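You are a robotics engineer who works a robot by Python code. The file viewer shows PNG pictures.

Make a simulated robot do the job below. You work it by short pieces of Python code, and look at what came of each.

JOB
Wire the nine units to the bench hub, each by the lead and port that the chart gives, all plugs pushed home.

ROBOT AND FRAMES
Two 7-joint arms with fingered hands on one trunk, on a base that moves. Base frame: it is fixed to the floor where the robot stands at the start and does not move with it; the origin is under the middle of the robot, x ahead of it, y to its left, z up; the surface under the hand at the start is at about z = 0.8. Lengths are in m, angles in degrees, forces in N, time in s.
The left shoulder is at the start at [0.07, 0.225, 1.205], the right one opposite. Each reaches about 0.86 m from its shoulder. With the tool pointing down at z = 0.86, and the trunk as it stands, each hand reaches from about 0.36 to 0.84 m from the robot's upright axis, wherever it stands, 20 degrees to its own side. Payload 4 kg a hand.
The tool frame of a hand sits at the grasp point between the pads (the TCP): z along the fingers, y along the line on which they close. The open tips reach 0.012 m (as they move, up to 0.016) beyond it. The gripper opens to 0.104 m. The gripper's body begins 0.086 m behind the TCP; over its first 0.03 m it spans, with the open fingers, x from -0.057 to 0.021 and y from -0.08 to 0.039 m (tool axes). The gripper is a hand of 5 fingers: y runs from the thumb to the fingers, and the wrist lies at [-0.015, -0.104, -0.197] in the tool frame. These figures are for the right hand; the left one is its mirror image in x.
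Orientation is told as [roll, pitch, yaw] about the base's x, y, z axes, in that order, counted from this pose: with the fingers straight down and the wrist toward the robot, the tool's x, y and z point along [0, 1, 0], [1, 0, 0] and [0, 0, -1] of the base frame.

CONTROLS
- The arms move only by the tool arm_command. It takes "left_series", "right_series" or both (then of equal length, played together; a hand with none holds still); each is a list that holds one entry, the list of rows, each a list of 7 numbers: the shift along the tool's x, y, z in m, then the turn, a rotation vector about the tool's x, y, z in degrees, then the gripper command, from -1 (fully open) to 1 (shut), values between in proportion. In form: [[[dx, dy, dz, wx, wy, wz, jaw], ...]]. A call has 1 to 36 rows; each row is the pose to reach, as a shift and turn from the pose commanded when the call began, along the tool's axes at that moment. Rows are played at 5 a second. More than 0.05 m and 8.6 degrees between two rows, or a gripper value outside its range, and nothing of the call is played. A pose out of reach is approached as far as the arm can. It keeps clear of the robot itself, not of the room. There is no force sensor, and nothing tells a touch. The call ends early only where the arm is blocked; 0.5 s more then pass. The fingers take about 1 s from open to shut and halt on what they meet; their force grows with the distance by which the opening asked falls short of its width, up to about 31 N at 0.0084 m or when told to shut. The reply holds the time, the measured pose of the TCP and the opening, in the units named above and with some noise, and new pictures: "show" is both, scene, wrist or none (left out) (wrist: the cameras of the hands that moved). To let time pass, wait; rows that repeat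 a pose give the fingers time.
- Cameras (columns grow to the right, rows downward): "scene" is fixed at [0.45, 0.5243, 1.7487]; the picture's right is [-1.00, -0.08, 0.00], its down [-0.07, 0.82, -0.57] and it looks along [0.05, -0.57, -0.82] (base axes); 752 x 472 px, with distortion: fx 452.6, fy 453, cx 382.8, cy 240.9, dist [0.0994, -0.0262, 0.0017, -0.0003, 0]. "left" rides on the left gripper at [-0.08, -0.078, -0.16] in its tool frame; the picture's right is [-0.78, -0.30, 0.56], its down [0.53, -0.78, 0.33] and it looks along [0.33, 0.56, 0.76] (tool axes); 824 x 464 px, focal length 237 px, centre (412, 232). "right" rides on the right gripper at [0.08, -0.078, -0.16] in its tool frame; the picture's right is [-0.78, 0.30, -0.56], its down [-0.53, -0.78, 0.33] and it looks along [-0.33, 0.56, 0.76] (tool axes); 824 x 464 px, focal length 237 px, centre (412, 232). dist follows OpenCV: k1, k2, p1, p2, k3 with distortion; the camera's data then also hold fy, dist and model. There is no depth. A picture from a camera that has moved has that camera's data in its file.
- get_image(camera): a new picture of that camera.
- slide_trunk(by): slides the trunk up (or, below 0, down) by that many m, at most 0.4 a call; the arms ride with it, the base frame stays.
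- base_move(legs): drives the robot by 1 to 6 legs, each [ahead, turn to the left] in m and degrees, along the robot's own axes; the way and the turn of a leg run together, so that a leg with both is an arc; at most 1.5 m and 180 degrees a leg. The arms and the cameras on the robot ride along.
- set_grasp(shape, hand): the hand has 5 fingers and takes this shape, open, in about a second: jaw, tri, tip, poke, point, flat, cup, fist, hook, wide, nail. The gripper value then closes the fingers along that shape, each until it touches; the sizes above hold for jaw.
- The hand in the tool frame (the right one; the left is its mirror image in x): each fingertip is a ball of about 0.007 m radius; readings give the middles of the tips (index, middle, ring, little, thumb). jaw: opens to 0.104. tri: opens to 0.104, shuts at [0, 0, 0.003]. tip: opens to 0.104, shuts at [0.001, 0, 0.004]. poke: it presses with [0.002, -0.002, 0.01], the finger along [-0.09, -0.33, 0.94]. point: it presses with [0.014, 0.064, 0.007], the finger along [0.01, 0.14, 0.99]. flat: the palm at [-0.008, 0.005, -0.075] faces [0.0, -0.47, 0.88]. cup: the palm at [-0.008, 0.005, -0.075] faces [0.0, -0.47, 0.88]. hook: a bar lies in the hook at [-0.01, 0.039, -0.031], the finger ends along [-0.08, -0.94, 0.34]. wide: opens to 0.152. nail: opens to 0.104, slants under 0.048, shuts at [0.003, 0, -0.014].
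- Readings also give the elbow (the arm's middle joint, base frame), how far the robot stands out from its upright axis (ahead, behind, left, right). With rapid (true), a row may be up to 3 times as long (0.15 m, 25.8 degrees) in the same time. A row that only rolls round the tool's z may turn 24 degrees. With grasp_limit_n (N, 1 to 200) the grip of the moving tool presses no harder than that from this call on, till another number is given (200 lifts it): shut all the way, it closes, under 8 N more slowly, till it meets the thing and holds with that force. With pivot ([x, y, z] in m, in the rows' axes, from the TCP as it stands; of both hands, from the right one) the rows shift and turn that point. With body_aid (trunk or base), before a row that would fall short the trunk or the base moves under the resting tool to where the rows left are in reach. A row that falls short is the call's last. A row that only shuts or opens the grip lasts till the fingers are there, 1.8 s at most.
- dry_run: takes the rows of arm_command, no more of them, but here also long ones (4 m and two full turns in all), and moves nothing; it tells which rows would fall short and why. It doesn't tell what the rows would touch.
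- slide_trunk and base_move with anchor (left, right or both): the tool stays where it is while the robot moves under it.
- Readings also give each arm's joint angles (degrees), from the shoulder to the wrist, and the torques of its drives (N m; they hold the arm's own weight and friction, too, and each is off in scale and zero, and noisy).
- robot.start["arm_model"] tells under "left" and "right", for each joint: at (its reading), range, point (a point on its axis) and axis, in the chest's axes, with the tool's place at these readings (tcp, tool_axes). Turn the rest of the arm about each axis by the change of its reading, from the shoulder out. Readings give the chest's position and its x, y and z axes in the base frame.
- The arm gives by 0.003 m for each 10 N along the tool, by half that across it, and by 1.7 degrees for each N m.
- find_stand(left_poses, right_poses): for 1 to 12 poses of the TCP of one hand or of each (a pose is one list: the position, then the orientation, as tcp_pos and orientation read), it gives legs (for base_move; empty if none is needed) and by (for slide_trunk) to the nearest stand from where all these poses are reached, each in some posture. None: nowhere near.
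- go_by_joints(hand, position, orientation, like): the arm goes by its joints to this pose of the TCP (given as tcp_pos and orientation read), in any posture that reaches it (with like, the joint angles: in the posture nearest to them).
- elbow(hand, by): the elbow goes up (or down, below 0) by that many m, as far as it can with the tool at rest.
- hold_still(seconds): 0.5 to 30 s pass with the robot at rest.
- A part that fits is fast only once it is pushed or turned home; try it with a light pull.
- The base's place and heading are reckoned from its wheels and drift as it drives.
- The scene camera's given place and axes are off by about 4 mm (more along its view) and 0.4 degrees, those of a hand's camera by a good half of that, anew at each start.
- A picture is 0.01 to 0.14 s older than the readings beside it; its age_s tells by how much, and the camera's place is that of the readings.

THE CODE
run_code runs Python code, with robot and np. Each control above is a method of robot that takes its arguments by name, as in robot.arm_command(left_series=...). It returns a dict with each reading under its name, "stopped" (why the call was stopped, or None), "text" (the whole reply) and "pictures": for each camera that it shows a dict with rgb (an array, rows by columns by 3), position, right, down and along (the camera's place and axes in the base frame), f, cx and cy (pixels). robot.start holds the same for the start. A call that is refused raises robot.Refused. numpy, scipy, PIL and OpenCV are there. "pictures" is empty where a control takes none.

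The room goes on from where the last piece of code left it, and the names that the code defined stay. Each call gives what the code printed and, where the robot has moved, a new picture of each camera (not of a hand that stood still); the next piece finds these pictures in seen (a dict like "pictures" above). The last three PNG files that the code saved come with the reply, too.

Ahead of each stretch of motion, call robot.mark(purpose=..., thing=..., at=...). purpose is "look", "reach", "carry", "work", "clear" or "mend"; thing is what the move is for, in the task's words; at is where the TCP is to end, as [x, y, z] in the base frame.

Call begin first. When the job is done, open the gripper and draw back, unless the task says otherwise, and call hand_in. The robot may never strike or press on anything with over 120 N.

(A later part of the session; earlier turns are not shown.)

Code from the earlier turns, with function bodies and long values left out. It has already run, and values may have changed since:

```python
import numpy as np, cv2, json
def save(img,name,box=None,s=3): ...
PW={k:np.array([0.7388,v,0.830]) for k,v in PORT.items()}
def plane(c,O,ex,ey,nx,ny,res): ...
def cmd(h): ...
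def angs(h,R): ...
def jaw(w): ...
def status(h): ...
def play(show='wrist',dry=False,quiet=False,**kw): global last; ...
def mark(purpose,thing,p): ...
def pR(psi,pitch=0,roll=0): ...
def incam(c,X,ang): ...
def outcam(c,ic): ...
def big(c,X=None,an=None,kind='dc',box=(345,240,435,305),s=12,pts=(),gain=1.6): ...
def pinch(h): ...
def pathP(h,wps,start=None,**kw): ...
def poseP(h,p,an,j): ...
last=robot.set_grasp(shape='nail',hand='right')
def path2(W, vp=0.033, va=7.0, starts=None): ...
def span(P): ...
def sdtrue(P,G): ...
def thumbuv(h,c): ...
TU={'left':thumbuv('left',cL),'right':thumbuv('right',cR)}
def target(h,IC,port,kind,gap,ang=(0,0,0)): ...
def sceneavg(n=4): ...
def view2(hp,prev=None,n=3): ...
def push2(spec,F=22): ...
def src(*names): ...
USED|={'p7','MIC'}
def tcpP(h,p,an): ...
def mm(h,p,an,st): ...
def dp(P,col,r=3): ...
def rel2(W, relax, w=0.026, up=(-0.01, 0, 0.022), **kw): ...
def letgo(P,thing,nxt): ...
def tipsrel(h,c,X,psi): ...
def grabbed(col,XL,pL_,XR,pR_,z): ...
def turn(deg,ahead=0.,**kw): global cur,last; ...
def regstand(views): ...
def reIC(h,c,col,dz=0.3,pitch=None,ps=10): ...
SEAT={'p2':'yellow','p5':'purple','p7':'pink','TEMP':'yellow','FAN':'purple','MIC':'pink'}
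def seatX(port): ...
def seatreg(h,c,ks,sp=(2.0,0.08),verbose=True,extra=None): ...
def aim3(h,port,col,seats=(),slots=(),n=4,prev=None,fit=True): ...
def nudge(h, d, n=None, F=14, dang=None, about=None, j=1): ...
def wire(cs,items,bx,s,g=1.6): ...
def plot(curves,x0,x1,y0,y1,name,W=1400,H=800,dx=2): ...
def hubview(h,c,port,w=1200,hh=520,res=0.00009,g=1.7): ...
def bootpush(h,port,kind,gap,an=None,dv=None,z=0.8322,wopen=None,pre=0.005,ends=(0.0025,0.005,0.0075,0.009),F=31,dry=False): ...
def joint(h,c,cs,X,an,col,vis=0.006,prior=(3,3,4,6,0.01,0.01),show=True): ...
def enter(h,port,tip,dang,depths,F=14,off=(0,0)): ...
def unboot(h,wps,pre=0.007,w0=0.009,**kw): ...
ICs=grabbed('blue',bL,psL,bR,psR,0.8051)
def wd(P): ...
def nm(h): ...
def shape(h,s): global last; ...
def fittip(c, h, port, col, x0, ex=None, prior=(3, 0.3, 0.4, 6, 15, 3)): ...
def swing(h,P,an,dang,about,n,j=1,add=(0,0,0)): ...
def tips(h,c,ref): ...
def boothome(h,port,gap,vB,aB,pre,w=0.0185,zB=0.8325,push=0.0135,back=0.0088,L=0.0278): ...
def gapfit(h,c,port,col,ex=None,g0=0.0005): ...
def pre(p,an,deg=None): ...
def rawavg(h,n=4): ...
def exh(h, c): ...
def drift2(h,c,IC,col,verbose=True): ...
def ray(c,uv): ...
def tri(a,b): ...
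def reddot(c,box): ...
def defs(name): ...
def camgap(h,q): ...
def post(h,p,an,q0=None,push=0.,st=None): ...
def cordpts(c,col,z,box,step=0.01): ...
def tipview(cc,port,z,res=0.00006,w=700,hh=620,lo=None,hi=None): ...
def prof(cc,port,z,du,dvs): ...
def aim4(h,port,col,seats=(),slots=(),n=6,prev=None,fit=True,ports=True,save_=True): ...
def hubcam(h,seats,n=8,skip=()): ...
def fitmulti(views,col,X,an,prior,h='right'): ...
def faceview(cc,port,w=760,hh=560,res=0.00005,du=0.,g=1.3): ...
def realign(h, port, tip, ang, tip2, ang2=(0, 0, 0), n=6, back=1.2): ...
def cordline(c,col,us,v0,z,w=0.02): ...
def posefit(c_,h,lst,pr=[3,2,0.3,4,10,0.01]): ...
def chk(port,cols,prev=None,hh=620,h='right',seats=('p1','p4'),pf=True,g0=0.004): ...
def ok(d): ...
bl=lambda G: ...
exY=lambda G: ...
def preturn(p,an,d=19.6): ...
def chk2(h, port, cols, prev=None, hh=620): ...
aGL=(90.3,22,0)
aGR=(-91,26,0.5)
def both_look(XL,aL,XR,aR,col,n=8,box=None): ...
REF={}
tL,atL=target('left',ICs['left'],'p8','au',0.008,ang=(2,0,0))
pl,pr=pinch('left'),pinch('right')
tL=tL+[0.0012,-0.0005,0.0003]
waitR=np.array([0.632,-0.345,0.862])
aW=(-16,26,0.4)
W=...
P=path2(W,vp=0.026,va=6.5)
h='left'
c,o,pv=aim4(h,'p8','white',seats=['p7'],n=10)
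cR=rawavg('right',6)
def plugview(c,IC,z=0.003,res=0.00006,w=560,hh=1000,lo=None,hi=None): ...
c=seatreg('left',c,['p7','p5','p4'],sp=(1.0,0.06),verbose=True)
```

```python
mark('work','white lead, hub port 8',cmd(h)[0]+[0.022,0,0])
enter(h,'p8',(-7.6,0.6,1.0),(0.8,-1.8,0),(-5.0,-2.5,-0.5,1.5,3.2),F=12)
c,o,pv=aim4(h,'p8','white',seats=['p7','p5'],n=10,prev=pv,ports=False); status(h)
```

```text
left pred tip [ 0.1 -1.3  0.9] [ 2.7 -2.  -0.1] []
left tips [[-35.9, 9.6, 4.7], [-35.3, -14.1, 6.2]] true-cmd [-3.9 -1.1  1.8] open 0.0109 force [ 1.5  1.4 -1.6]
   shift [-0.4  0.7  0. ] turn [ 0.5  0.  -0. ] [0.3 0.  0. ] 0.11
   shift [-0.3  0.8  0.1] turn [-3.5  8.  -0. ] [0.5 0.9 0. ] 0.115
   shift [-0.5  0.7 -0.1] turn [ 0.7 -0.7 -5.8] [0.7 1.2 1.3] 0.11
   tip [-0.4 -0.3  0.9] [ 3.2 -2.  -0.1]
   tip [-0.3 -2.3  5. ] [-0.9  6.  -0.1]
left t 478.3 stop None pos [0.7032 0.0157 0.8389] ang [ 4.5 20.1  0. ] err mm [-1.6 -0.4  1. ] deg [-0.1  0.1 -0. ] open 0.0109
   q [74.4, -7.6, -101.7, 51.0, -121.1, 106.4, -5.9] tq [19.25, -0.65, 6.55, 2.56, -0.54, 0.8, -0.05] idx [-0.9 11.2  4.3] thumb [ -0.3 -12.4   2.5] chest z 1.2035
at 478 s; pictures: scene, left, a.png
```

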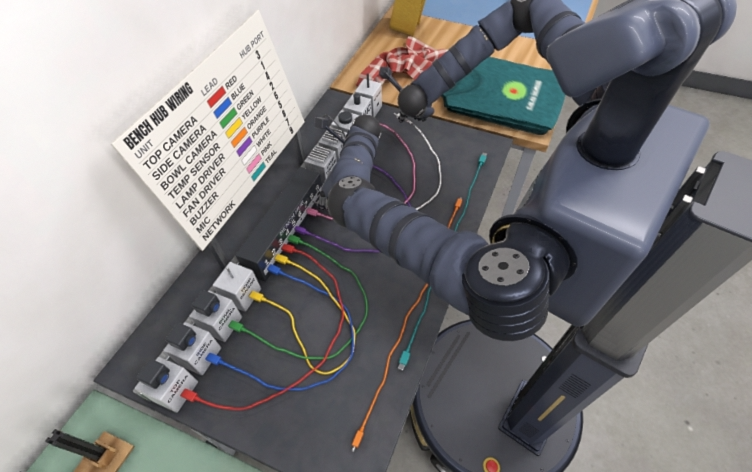

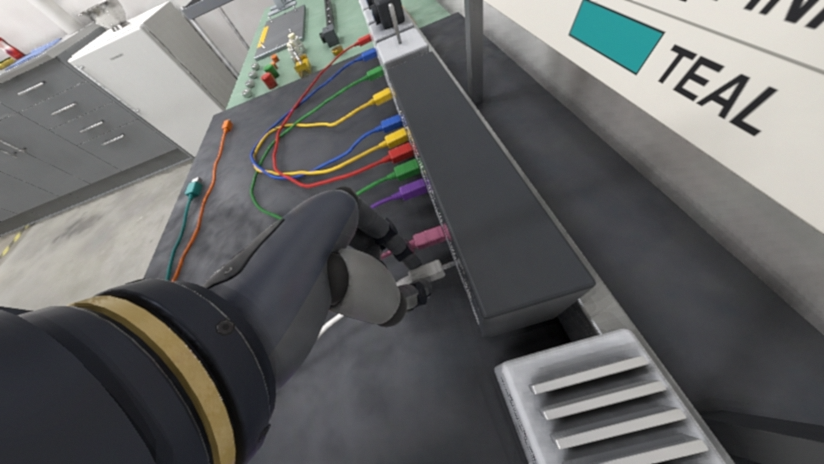

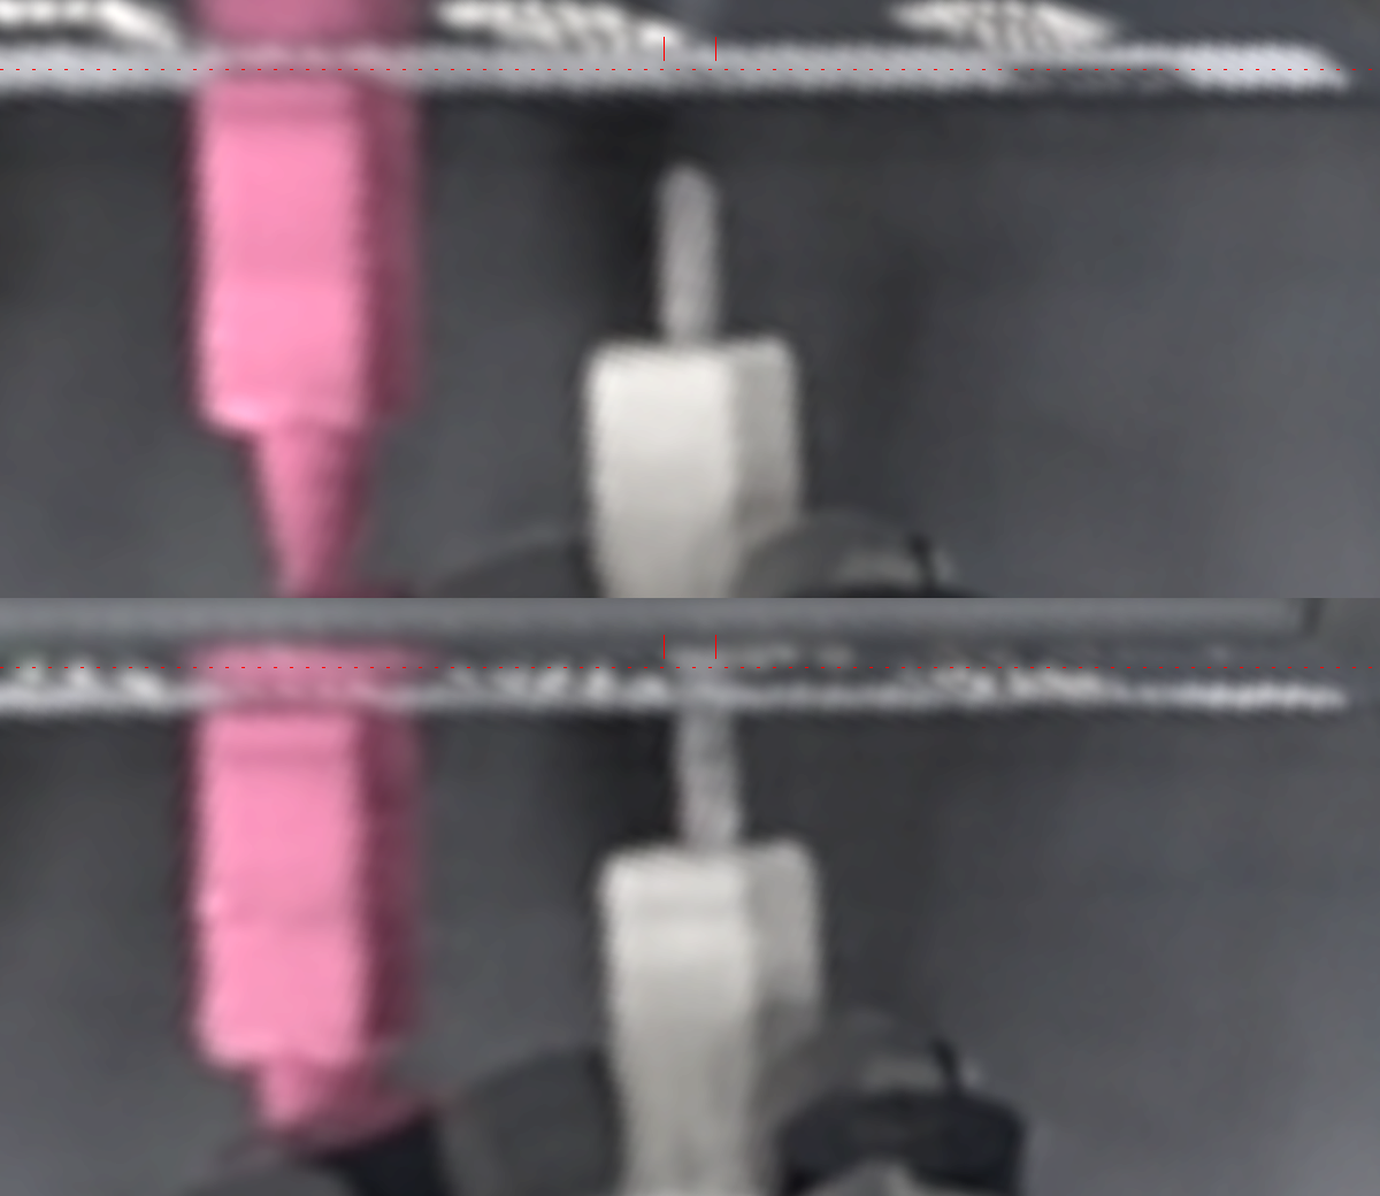

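```python
nudge(h,(9,1.9,-0.3),n=4,F=13)
def rawview(h,port,prev=None,n=8,hh=560):
    c_=rawavg(h,n); tips(h,c_,PW[port]); pv_=hubview(h,c_,port,hh=hh); save(pv_ if prev is None else np.vstack([prev,pv_]),'a.png',s=1.0); return c_,pv_
c,pv=rawview(h,'p8',pv); o=drift2(h,c,ICs[h],'white'); print([np.round(a_,1) for X_,a_ in o])
```

```text
left tips [[-24.8, 9.7, 3.4], [-26.5, -11.4, 4.6]] true-cmd [-2.3 -1.6  0.5] open 0.01 force [-2.2  1.5 -1.4]
   shift [-2.5  0.8 -0. ] turn [-1.5  0.  -0. ] [0.3 0.  0. ] 0.107
   shift [-2.5  0.9 -0. ] turn [-3.8  4.9 -0. ] [0.5 0.9 0. ] 0.105
   shift [-2.5  0.9 -0.1] turn [-4.   4.8 -4.7] [0.5 0.9 1.2] 0.102
[array([ 1.2, -1.9, -0. ]), array([-1.1,  2.9, -0. ]), array([-1.3,  2.9, -4.8])]
at 480 s; pictures: scene, left, a.png
```

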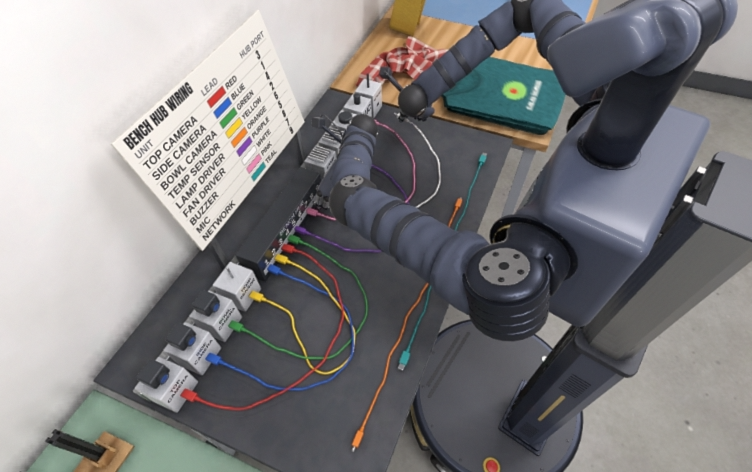

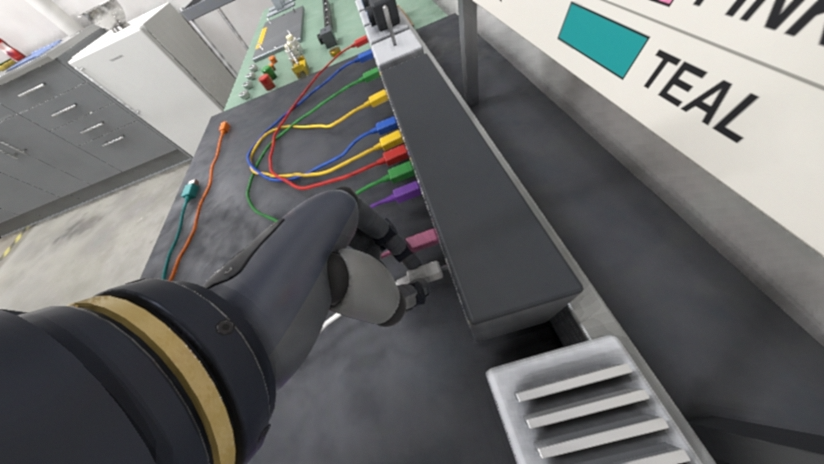

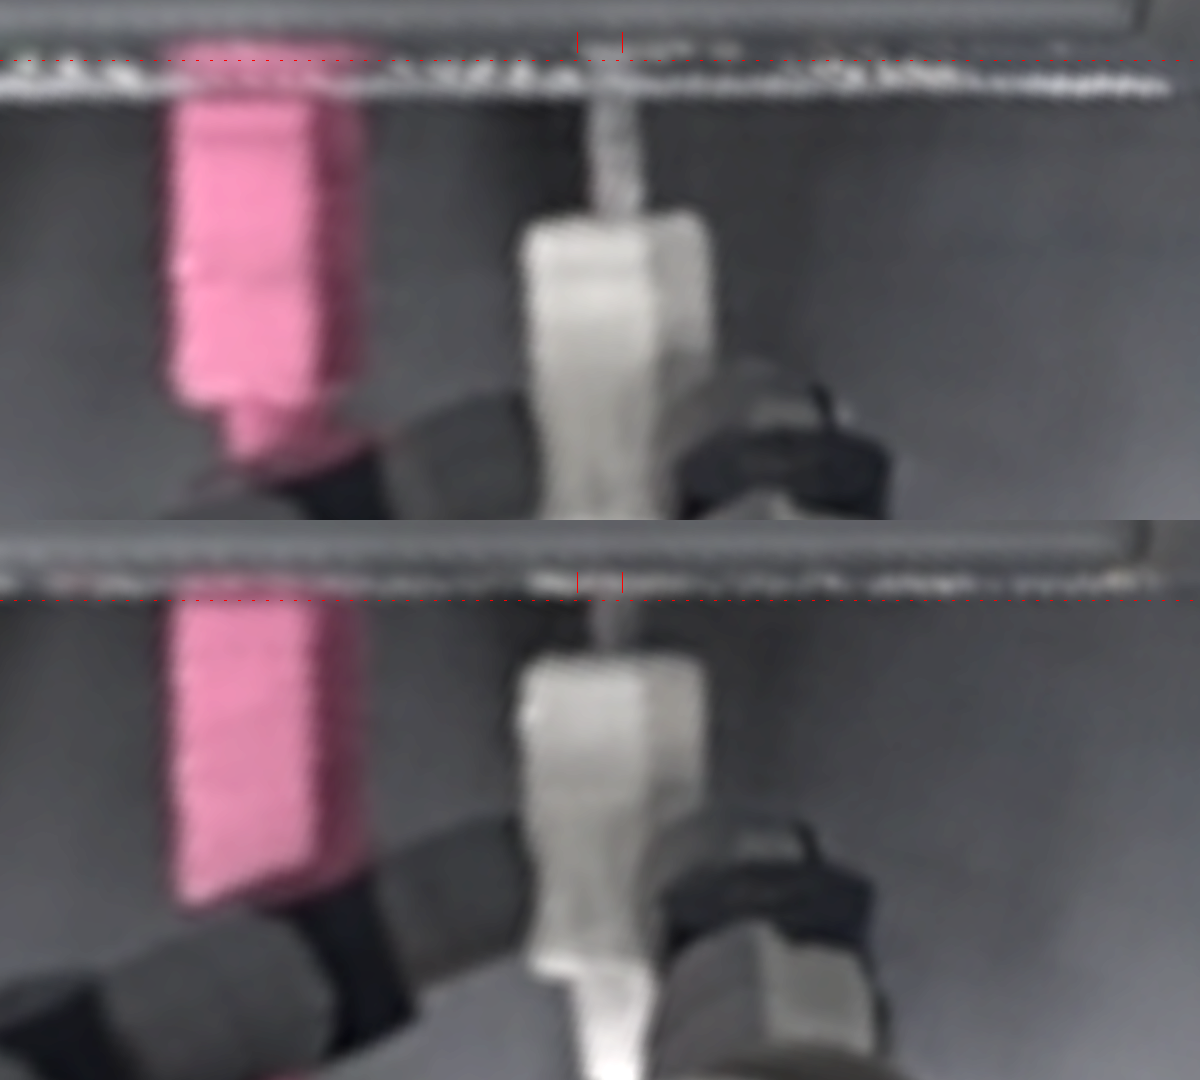

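```python
nudge(h,(11.5,0.4,0),n=5,F=16,dang=(1.0,0,0),about=pinch(h))
c,pv=rawview(h,'p8',pv); o=drift2(h,c,ICs[h],'white'); print([np.round(a_,1) for X_,a_ in o])
```

```text
left tips [[-16.8, 10.1, 4.3], [-17.4, -9.5, 4.2]] true-cmd [-4.4 -1.6  0.6] open 0.0094 force [-10.    0.7   3. ]
   shift [ 2.2 -0.  -0. ] turn [-15.3   0.    0. ] [0.3 0.  0. ] 0.271
   shift [ 4.5 -0.4  0.1] turn [-14.7   6.    0. ] [1.9 3.8 0. ] 0.29
   shift [ 2.7 -0.4  0. ] turn [-21.9  18.3  21.9] [0.7 0.8 1.3] 0.293
[array([-11.6,  -2.2,  -0.1]), array([-10.9,   3.7,  -0.1]), array([-18.2,  16. ,  21.9])]
at 481 s; pictures: scene, left, a.png
```

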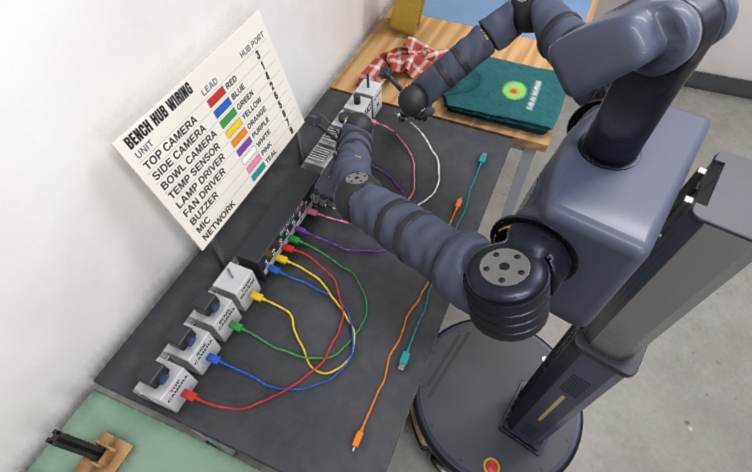

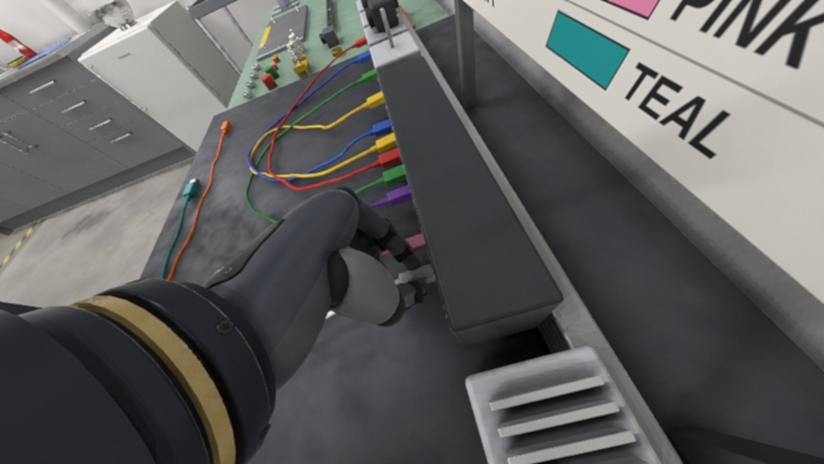

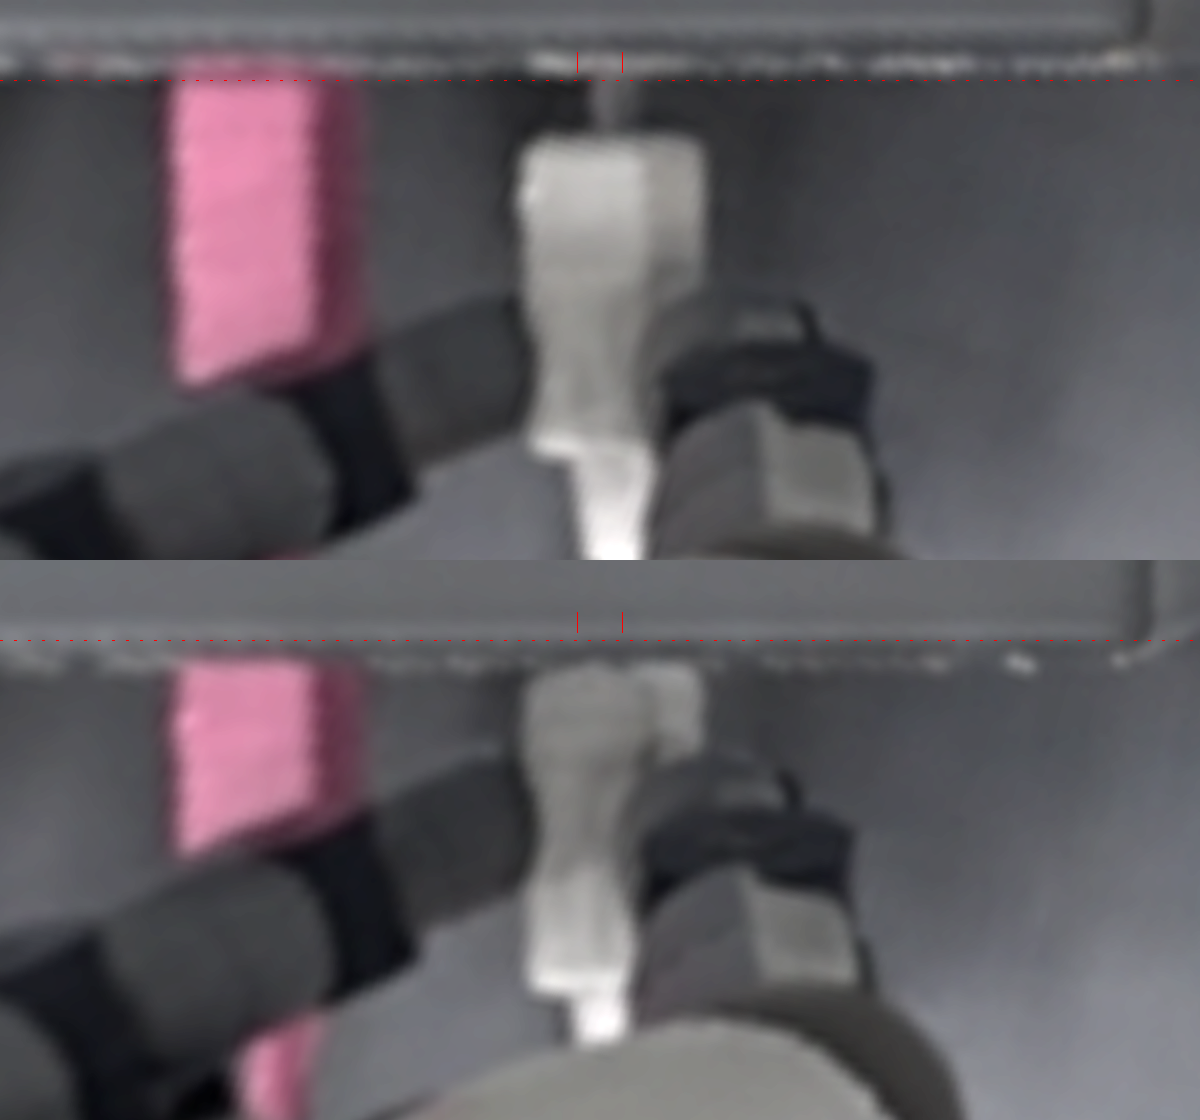

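```python
p0=pinch(h); a0=np.array(angs(h,cmd(h)[1])); print(p0,a0); w=jaw(0.0155); aB=(3,24,0)
gB=p0+np.array([-4.0-15.5,0.3,-3.0])*1e-3
S=[poseP(h,p0-[0.0035,0,0],a0,1),poseP(h,p0-[0.0045,0,0],a0,w)]
S+=pathP(h,[(gB+[0.004,0,0.002],aB,w),(gB,aB,w)],start=S[-1],vp=0.008)
d=play(left=S,dry=True)
if ok(d):
    play(left=S,grasp_limit_n=16); TQ0=last; c,pv=rawview(h,'p8',pv)
```

```text
[0.72831409 0.01858246 0.83496223] [ 5.48139073 20.19318592  0.12801273]
6 rows: every row is in reach
left fingertips at the last pose, as now bent (base frame): [[0.68, -0.196, 0.832], [0.645, -0.199, 0.885], [0.627, -0.197, 0.884], [0.614, -0.194, 0.883], [0.672, -0.215, 0.832]]
left t 482.7 stop None pos [0.7054 0.0181 0.8336] ang [ 3.1 23.7  0. ] err mm [-0.2 -0.6 -0.7] deg [-0.   0.3  0.1] open 0.0153
   q [72.5, -5.9, -100.1, 55.0, -127.1, 107.3, -3.7] tq [17.85, -1.01, 6.31, 2.13, -0.52, 0.95, -0.03] idx [-0.7 11.8  4.1] thumb [  1.8 -14.1   2. ] chest z 1.201
left tips [[-32.0, 15.0, -0.4], [-33.9, -11.0, 0.5]] true-cmd [-1.1  1.1 -0.1] open 0.0153 force [0. 0. 0.]
at 483 s; pictures: scene, left, a.png
```

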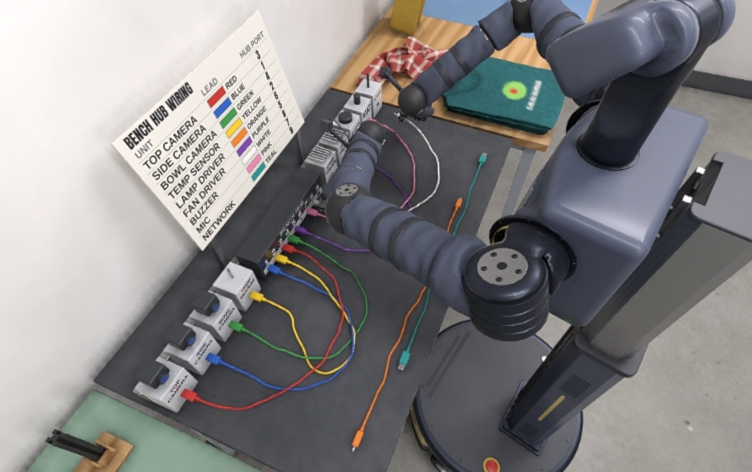

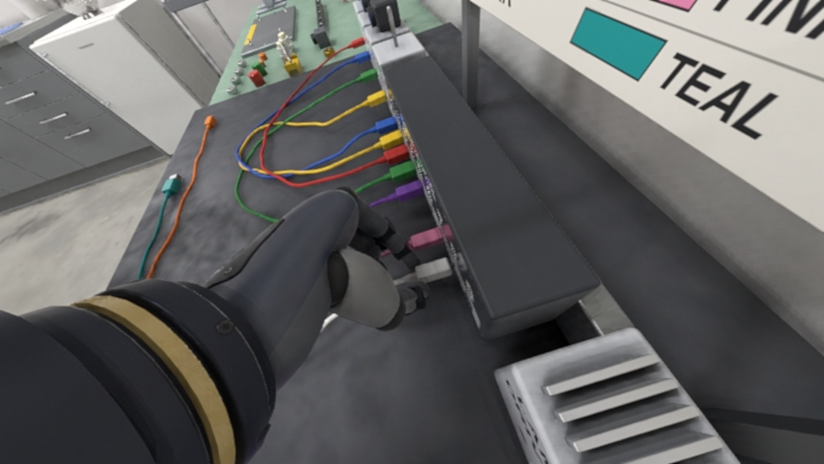

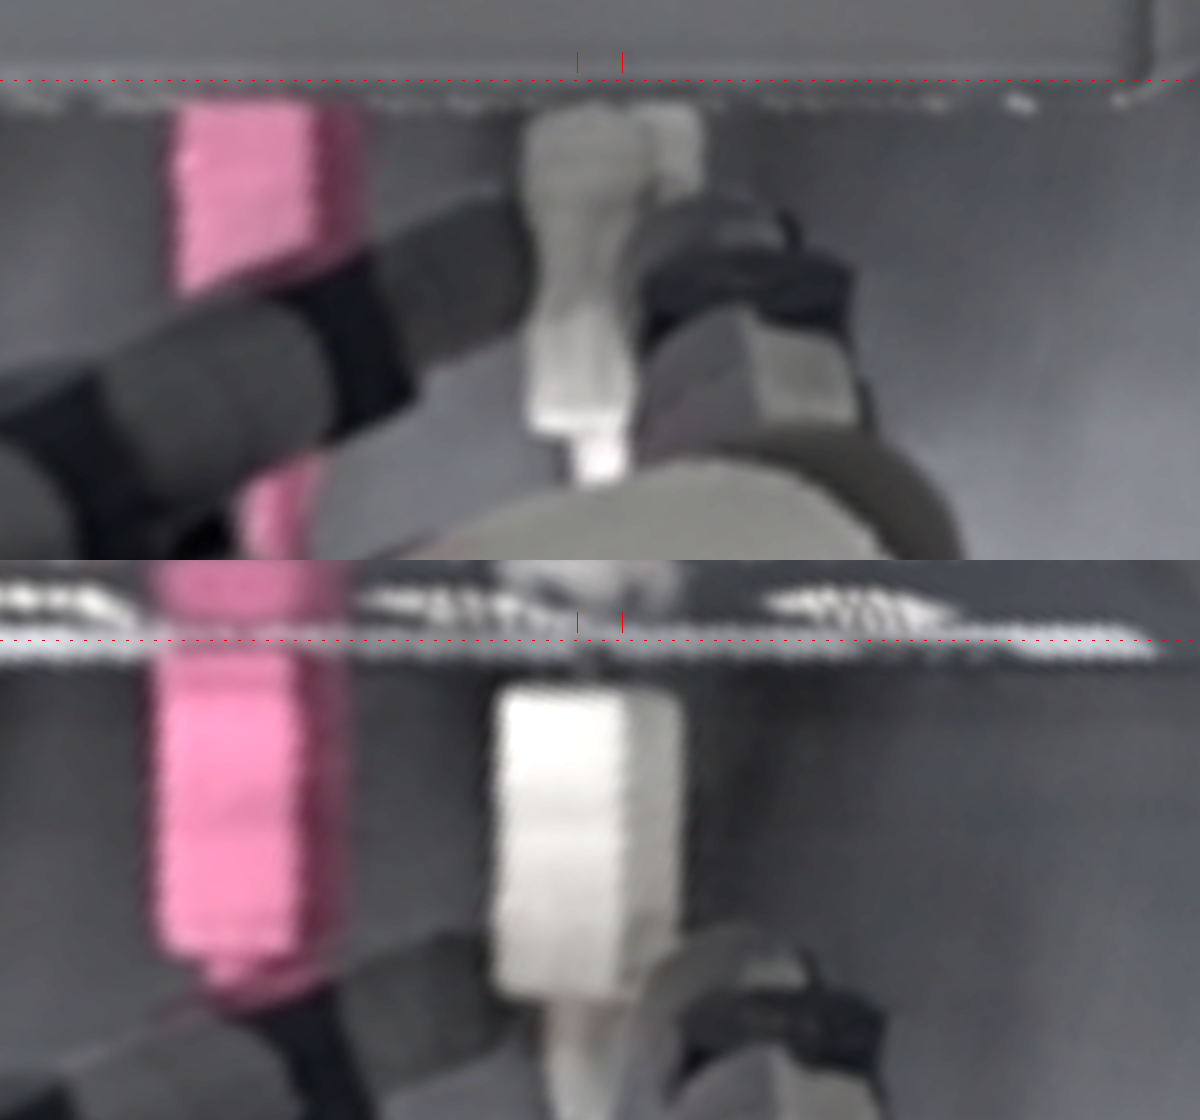

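```python
j4=jaw(0.003); g0=gB+[0.0015,-0.0002,0]
S=[poseP(h,g0,aB,w),poseP(h,g0,aB,j4)]+[poseP(h,g0+[x*1e-3,0,z_*1e-3],aB,j4) for x,z_ in((2.5,0),(5.5,0.2),(8.5,0.3),(11.5,0.3))]
d=play(left=S,dry=True)
if ok(d):
    play(left=S,grasp_limit_n=31); c,pv=rawview(h,'p8',pv)
```

```text
6 rows: every row is in reach
left fingertips at the last pose, as now bent (base frame): [[0.694, -0.199, 0.831], [0.657, -0.203, 0.885], [0.639, -0.201, 0.884], [0.627, -0.198, 0.884], [0.683, -0.223, 0.832]]
left t 484.6 stop None pos [0.7115 0.0179 0.8352] ang [ 3.  23.3  0. ] err mm [-7.1 -0.6  0.6] deg [-0.   0.7 -0. ] open 0.0087
   q [72.7, -6.9, -100.3, 51.7, -126.8, 106.0, -5.9] tq [23.19, 2.43, 5.81, -1.1, -2.74, -0.58, 0.26] idx [-1.1  9.   3.3] thumb [  3.4 -10.7   1. ] chest z 1.2027
left tips [[-25.7, 11.9, 2.2], [-29.8, -8.0, 2.5]] true-cmd [-7.9  1.1  1.3] open 0.0087 force [-14.2   1.5   2.2]
at 485 s; pictures: scene, left, a.png
```

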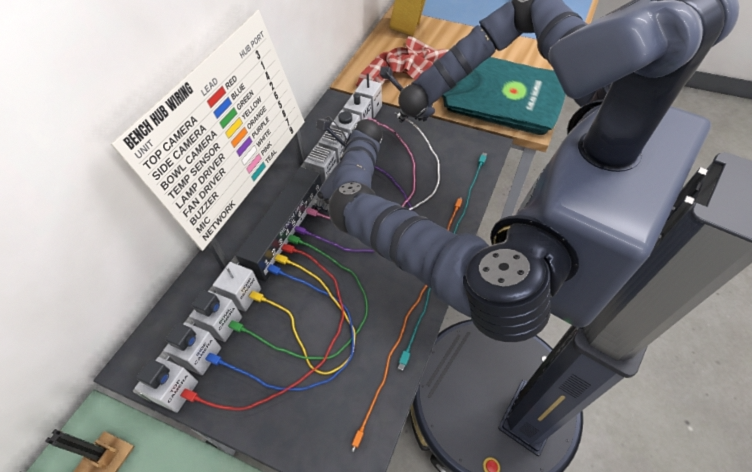

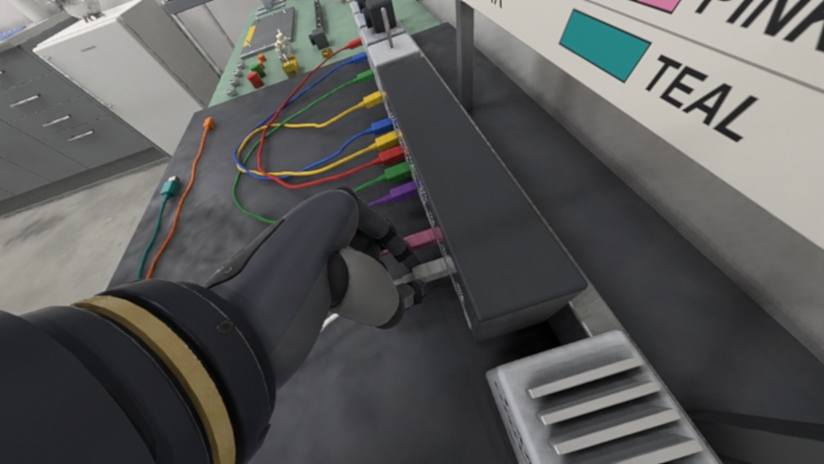

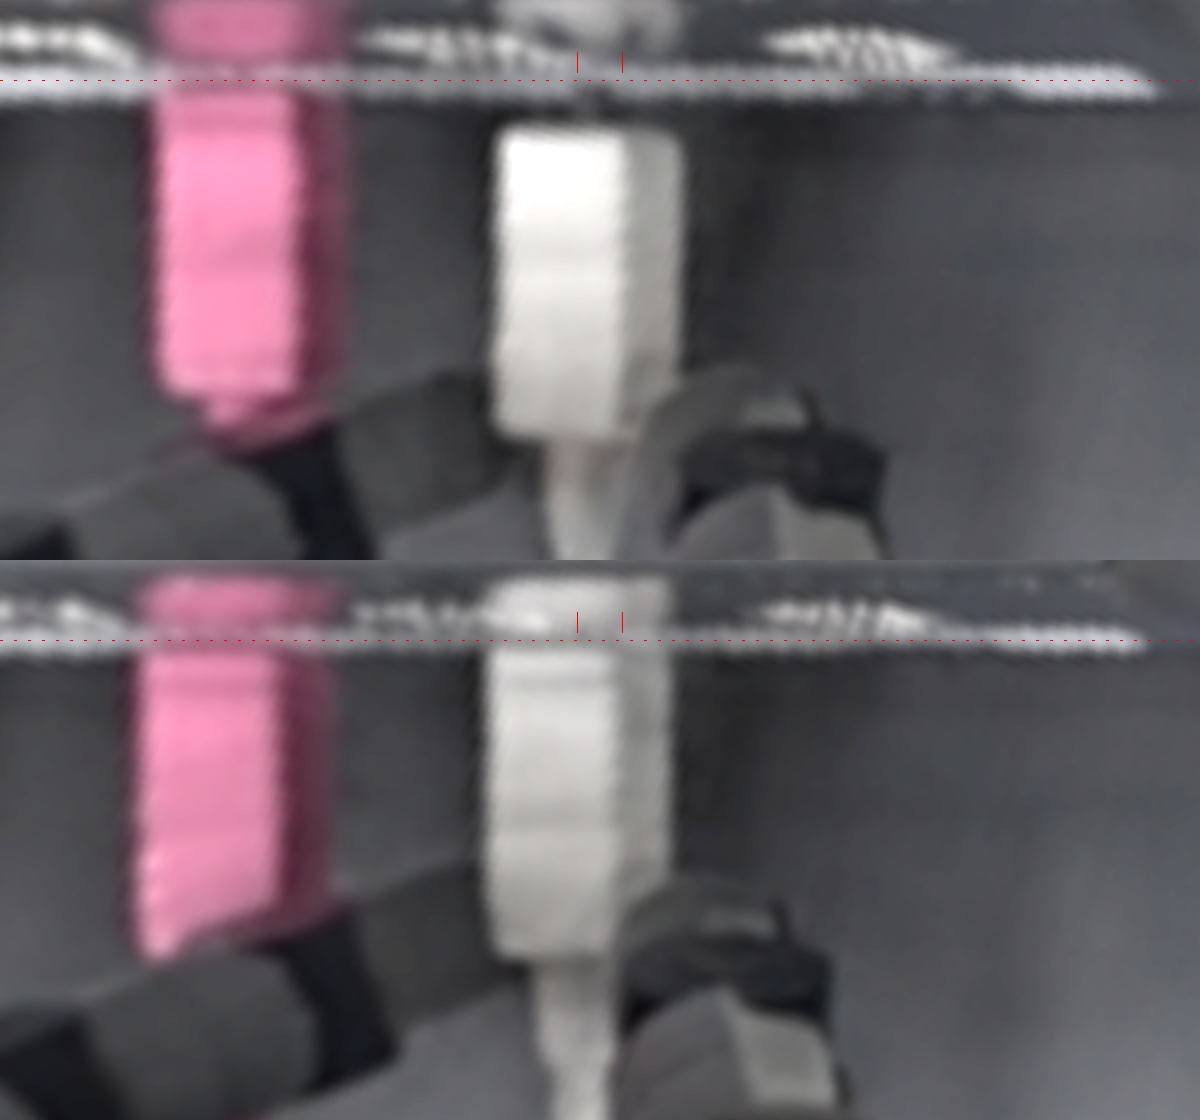

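```python
USED.add('p8'); SEAT['p8']='white'
p0=pinch('left'); w=jaw(0.016)
A=[poseP('left',p0+np.array(d_)*1e-3,aB,j_) for d_,j_ in(((-4,0,0),j4),((-7.8,0,0),j4),((-7.8,0,0),w))]
cR=rawavg('right',8); TU['right']=thumbuv('right',cR); oR=drift2('right',cR,ICs['right'],'white'); IC0R=ICs['right']; ICn=incam(cR,*oR[0])
tR,atR=target('right',ICn,'BUZZ','au',0.009,ang=(0,0,0)); tR=tR+[0.001,0.0005,-0.0005]; print(np.round(tR,4),np.round(atR,1))
w2=jaw(0.022); pr=pinch('right'); ar=np.array(angs('right',cmd('right')[1]))
W={'left':[(p0+[-0.012,0,0.016],aB,w),(p0+[-0.05,0.025,0.045],(10,24,0),w),((0.56,0.21,0.895),(42,23,0),w2),((0.42,0.43,0.87),(82,22,0),w2),((0.389,0.470,0.838),(90,22,0),w2)],
   'right':[(pr,ar,1),(pr+[0.002,0.006,0],ar+[1,0,0],1),((0.648,-0.285,0.856),(ar+np.array(atR))/2,1),(tR+[-0.014,0,0.004],atR,1),(tR,atR,1)]}
P=path2(W,starts={'left':A[-1],'right':(*cmd('right'),1)}); print(len(P['left']),wd(P))
mark('clear','white lead',p0+[-0.05,0.025,0.045]); play(left=A,grasp_limit_n=31,quiet=True,show='none'); c,pv=rawview('left','p8',pv)
d=play(**P,dry=True)
```

```text
shift [ 0.2 -0.6 -0. ] turn [-4.4 -0.   0. ] [0.5 0.  0. ] 0.09
   shift [ 0.4 -1.5 -1.9] turn [-4.5 -0.7  0. ] [0.7 1.3 0. ] 0.089
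   shift [ 0.2 -0.9 -1. ] turn [-4.9 -2.3  4. ] [0.7 1.3 0.7] 0.086
[ 0.695  -0.2492  0.8337] [ 1.7 26.   0.4]
20 [0.141 0.138 0.144 0.153 0.165 0.181 0.2   0.22  0.242 0.266 0.292 0.32
 0.349 0.379 0.411 0.442 0.474 0.505 0.527 0.537]
left tips [[-25.7, 14.2, 1.2], [-29.4, -12.0, 1.3]] true-cmd [-0.1  0.6  0.4] open 0.0173 force [ 0.1  0.5 -0.9]
20 rows: every row is in reach
left fingertips at the last pose, as now bent (base frame): [[0.505, 0.325, 0.838], [0.509, 0.291, 0.891], [0.506, 0.272, 0.892], [0.502, 0.26, 0.892], [0.529, 0.312, 0.838]]
right fingertips at the last pose, as now bent (base frame): [[0.576, -0.467, 0.834], [0.547, -0.445, 0.884], [0.529, -0.436, 0.883], [0.518, -0.432, 0.883], [0.583, -0.445, 0.835]]
at 486 s; pictures: scene, left, a.png
```

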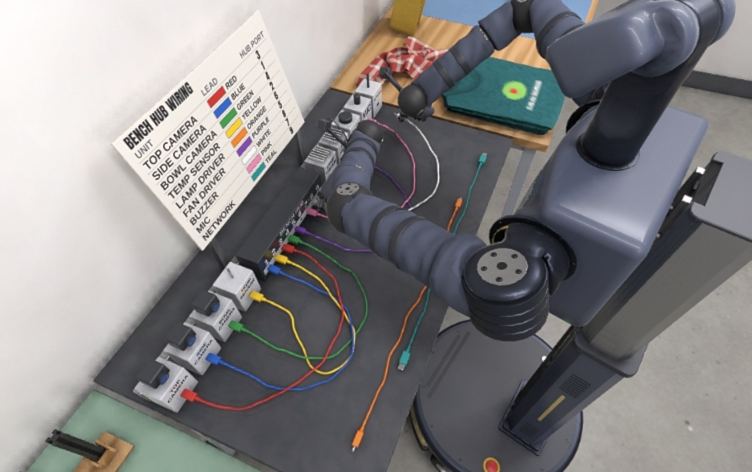

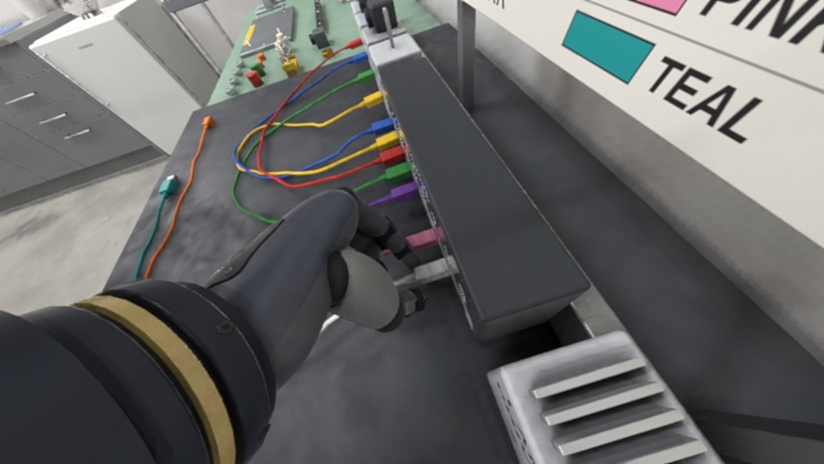

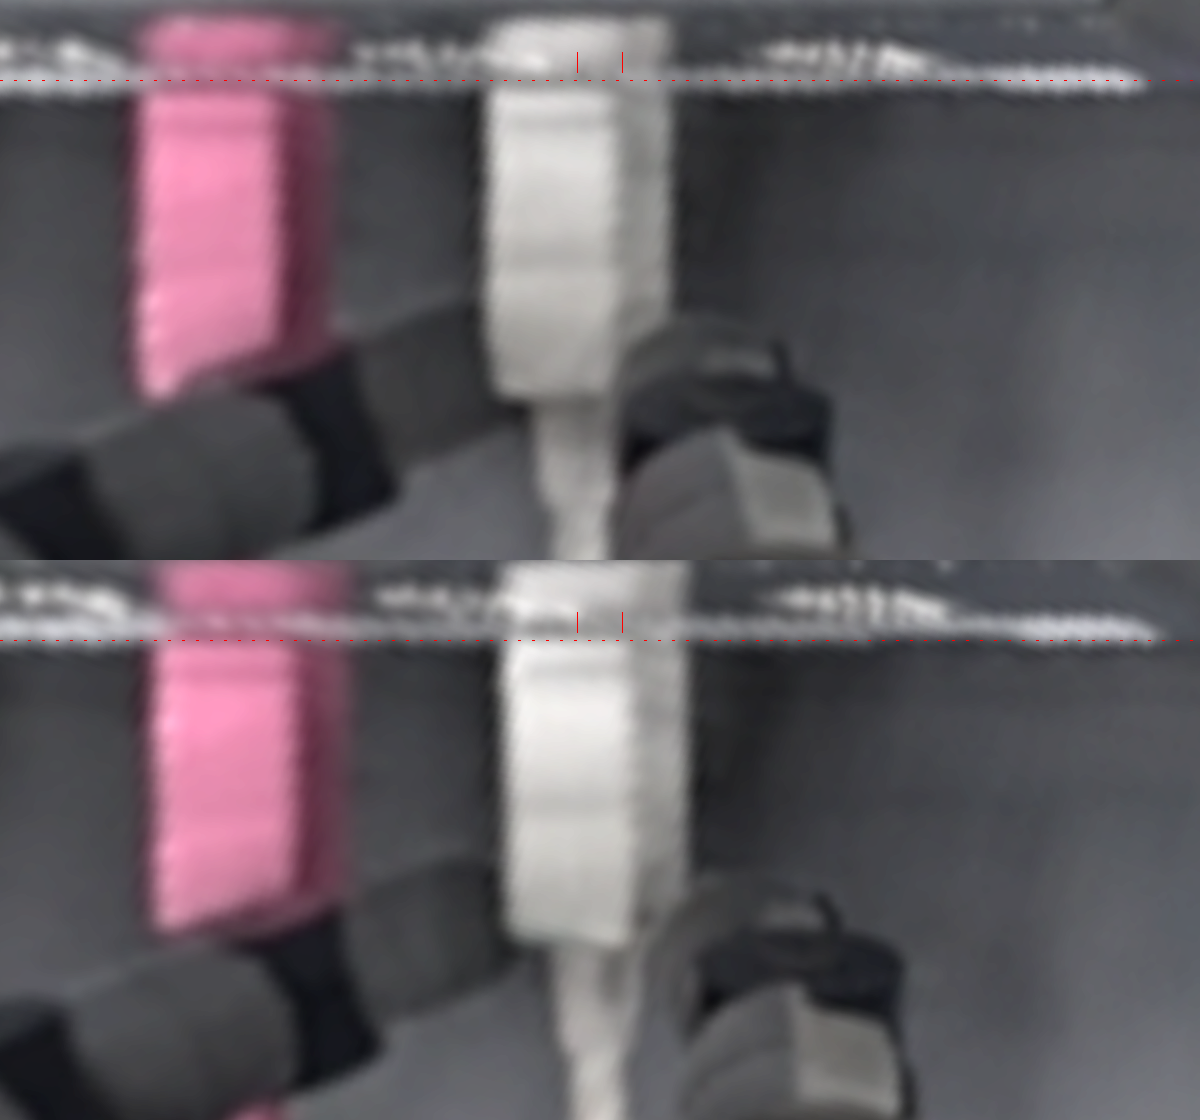

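```python
mark('carry','white lead, buzzer',tR); play(**P,grasp_limit_n=12); TQ0=last; h='right'
c,o,pv=aim4(h,'BUZZ','white',seats=['MIC'],n=12); print(c['position'])
cs=sceneavg(20)
save(np.hstack([plugview(REF['right'],IC0R),plugview(c,IC0R)]),'b.png',s=1)
save(faceview(c,'BUZZ'),'s.png',s=1)
```

```text
left t 490.2 stop None pos [0.3874 0.4665 0.8412] ang [90.1 22.1  0.2] err mm [-1.6 -0.3  0.7] deg [0.1 0.2 0.1] open 0.0216
   q [86.5, 80.5, -126.3, 125.9, -91.7, 94.4, 66.2] tq [7.94, 1.4, 5.24, 4.38, 0.29, 0.72, -0.01] idx [-0.5 17.7  4.3] thumb [  0.  -19.2   2.9] chest z 1.2009
right t 490.2 stop None pos [ 0.6913 -0.2494  0.8375] ang [ 1.8 26.2  0.5] err mm [-0.4 -0.1  1.6] deg [ 0.1 -0.2  0.1] open 0.0107
   q [89.7, 27.2, -125.3, 88.3, -132.3, 75.3, -14.1] tq [16.09, -0.53, 8.5, -0.39, -0.99, 0.41, -0.02] idx [ 1.7 12.3  4.5] thumb [  1.3 -11.2   1.7] chest z 1.2009
right pred tip [-9.1  2.6  0.9] [4.5 0.2 0.1] ['BUZZ', 'NET']
right tips [[-43.6, -12.4, 2.6], [-45.9, 11.1, 5.2]] true-cmd [-0.8 -0.7  1.3] open 0.0107 force [0. 0. 0.]
   shift [-0.3 -0.8 -0. ] turn [-2.3 -0.  -0. ] [0.6 0.  0. ] 0.104
   shift [-0.3 -0.9 -0.3] turn [-3.1 -1.6  0. ] [0.7 1.  0. ] 0.105
   shift [-0.3 -1.  -0.3] turn [-3.  -1.4  0.1] [0.7 1.1 1. ] 0.106
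   tip [-9.3  0.6  0.9] [2.2 0.2 0.1]
   tip [-9.2  0.1 -0.2] [ 1.4 -1.4  0.1]
[ 0.6890102  -0.17319108  1.01759118]
at 490 s; pictures: scene, right, left, a.png, b.png, s.png
```

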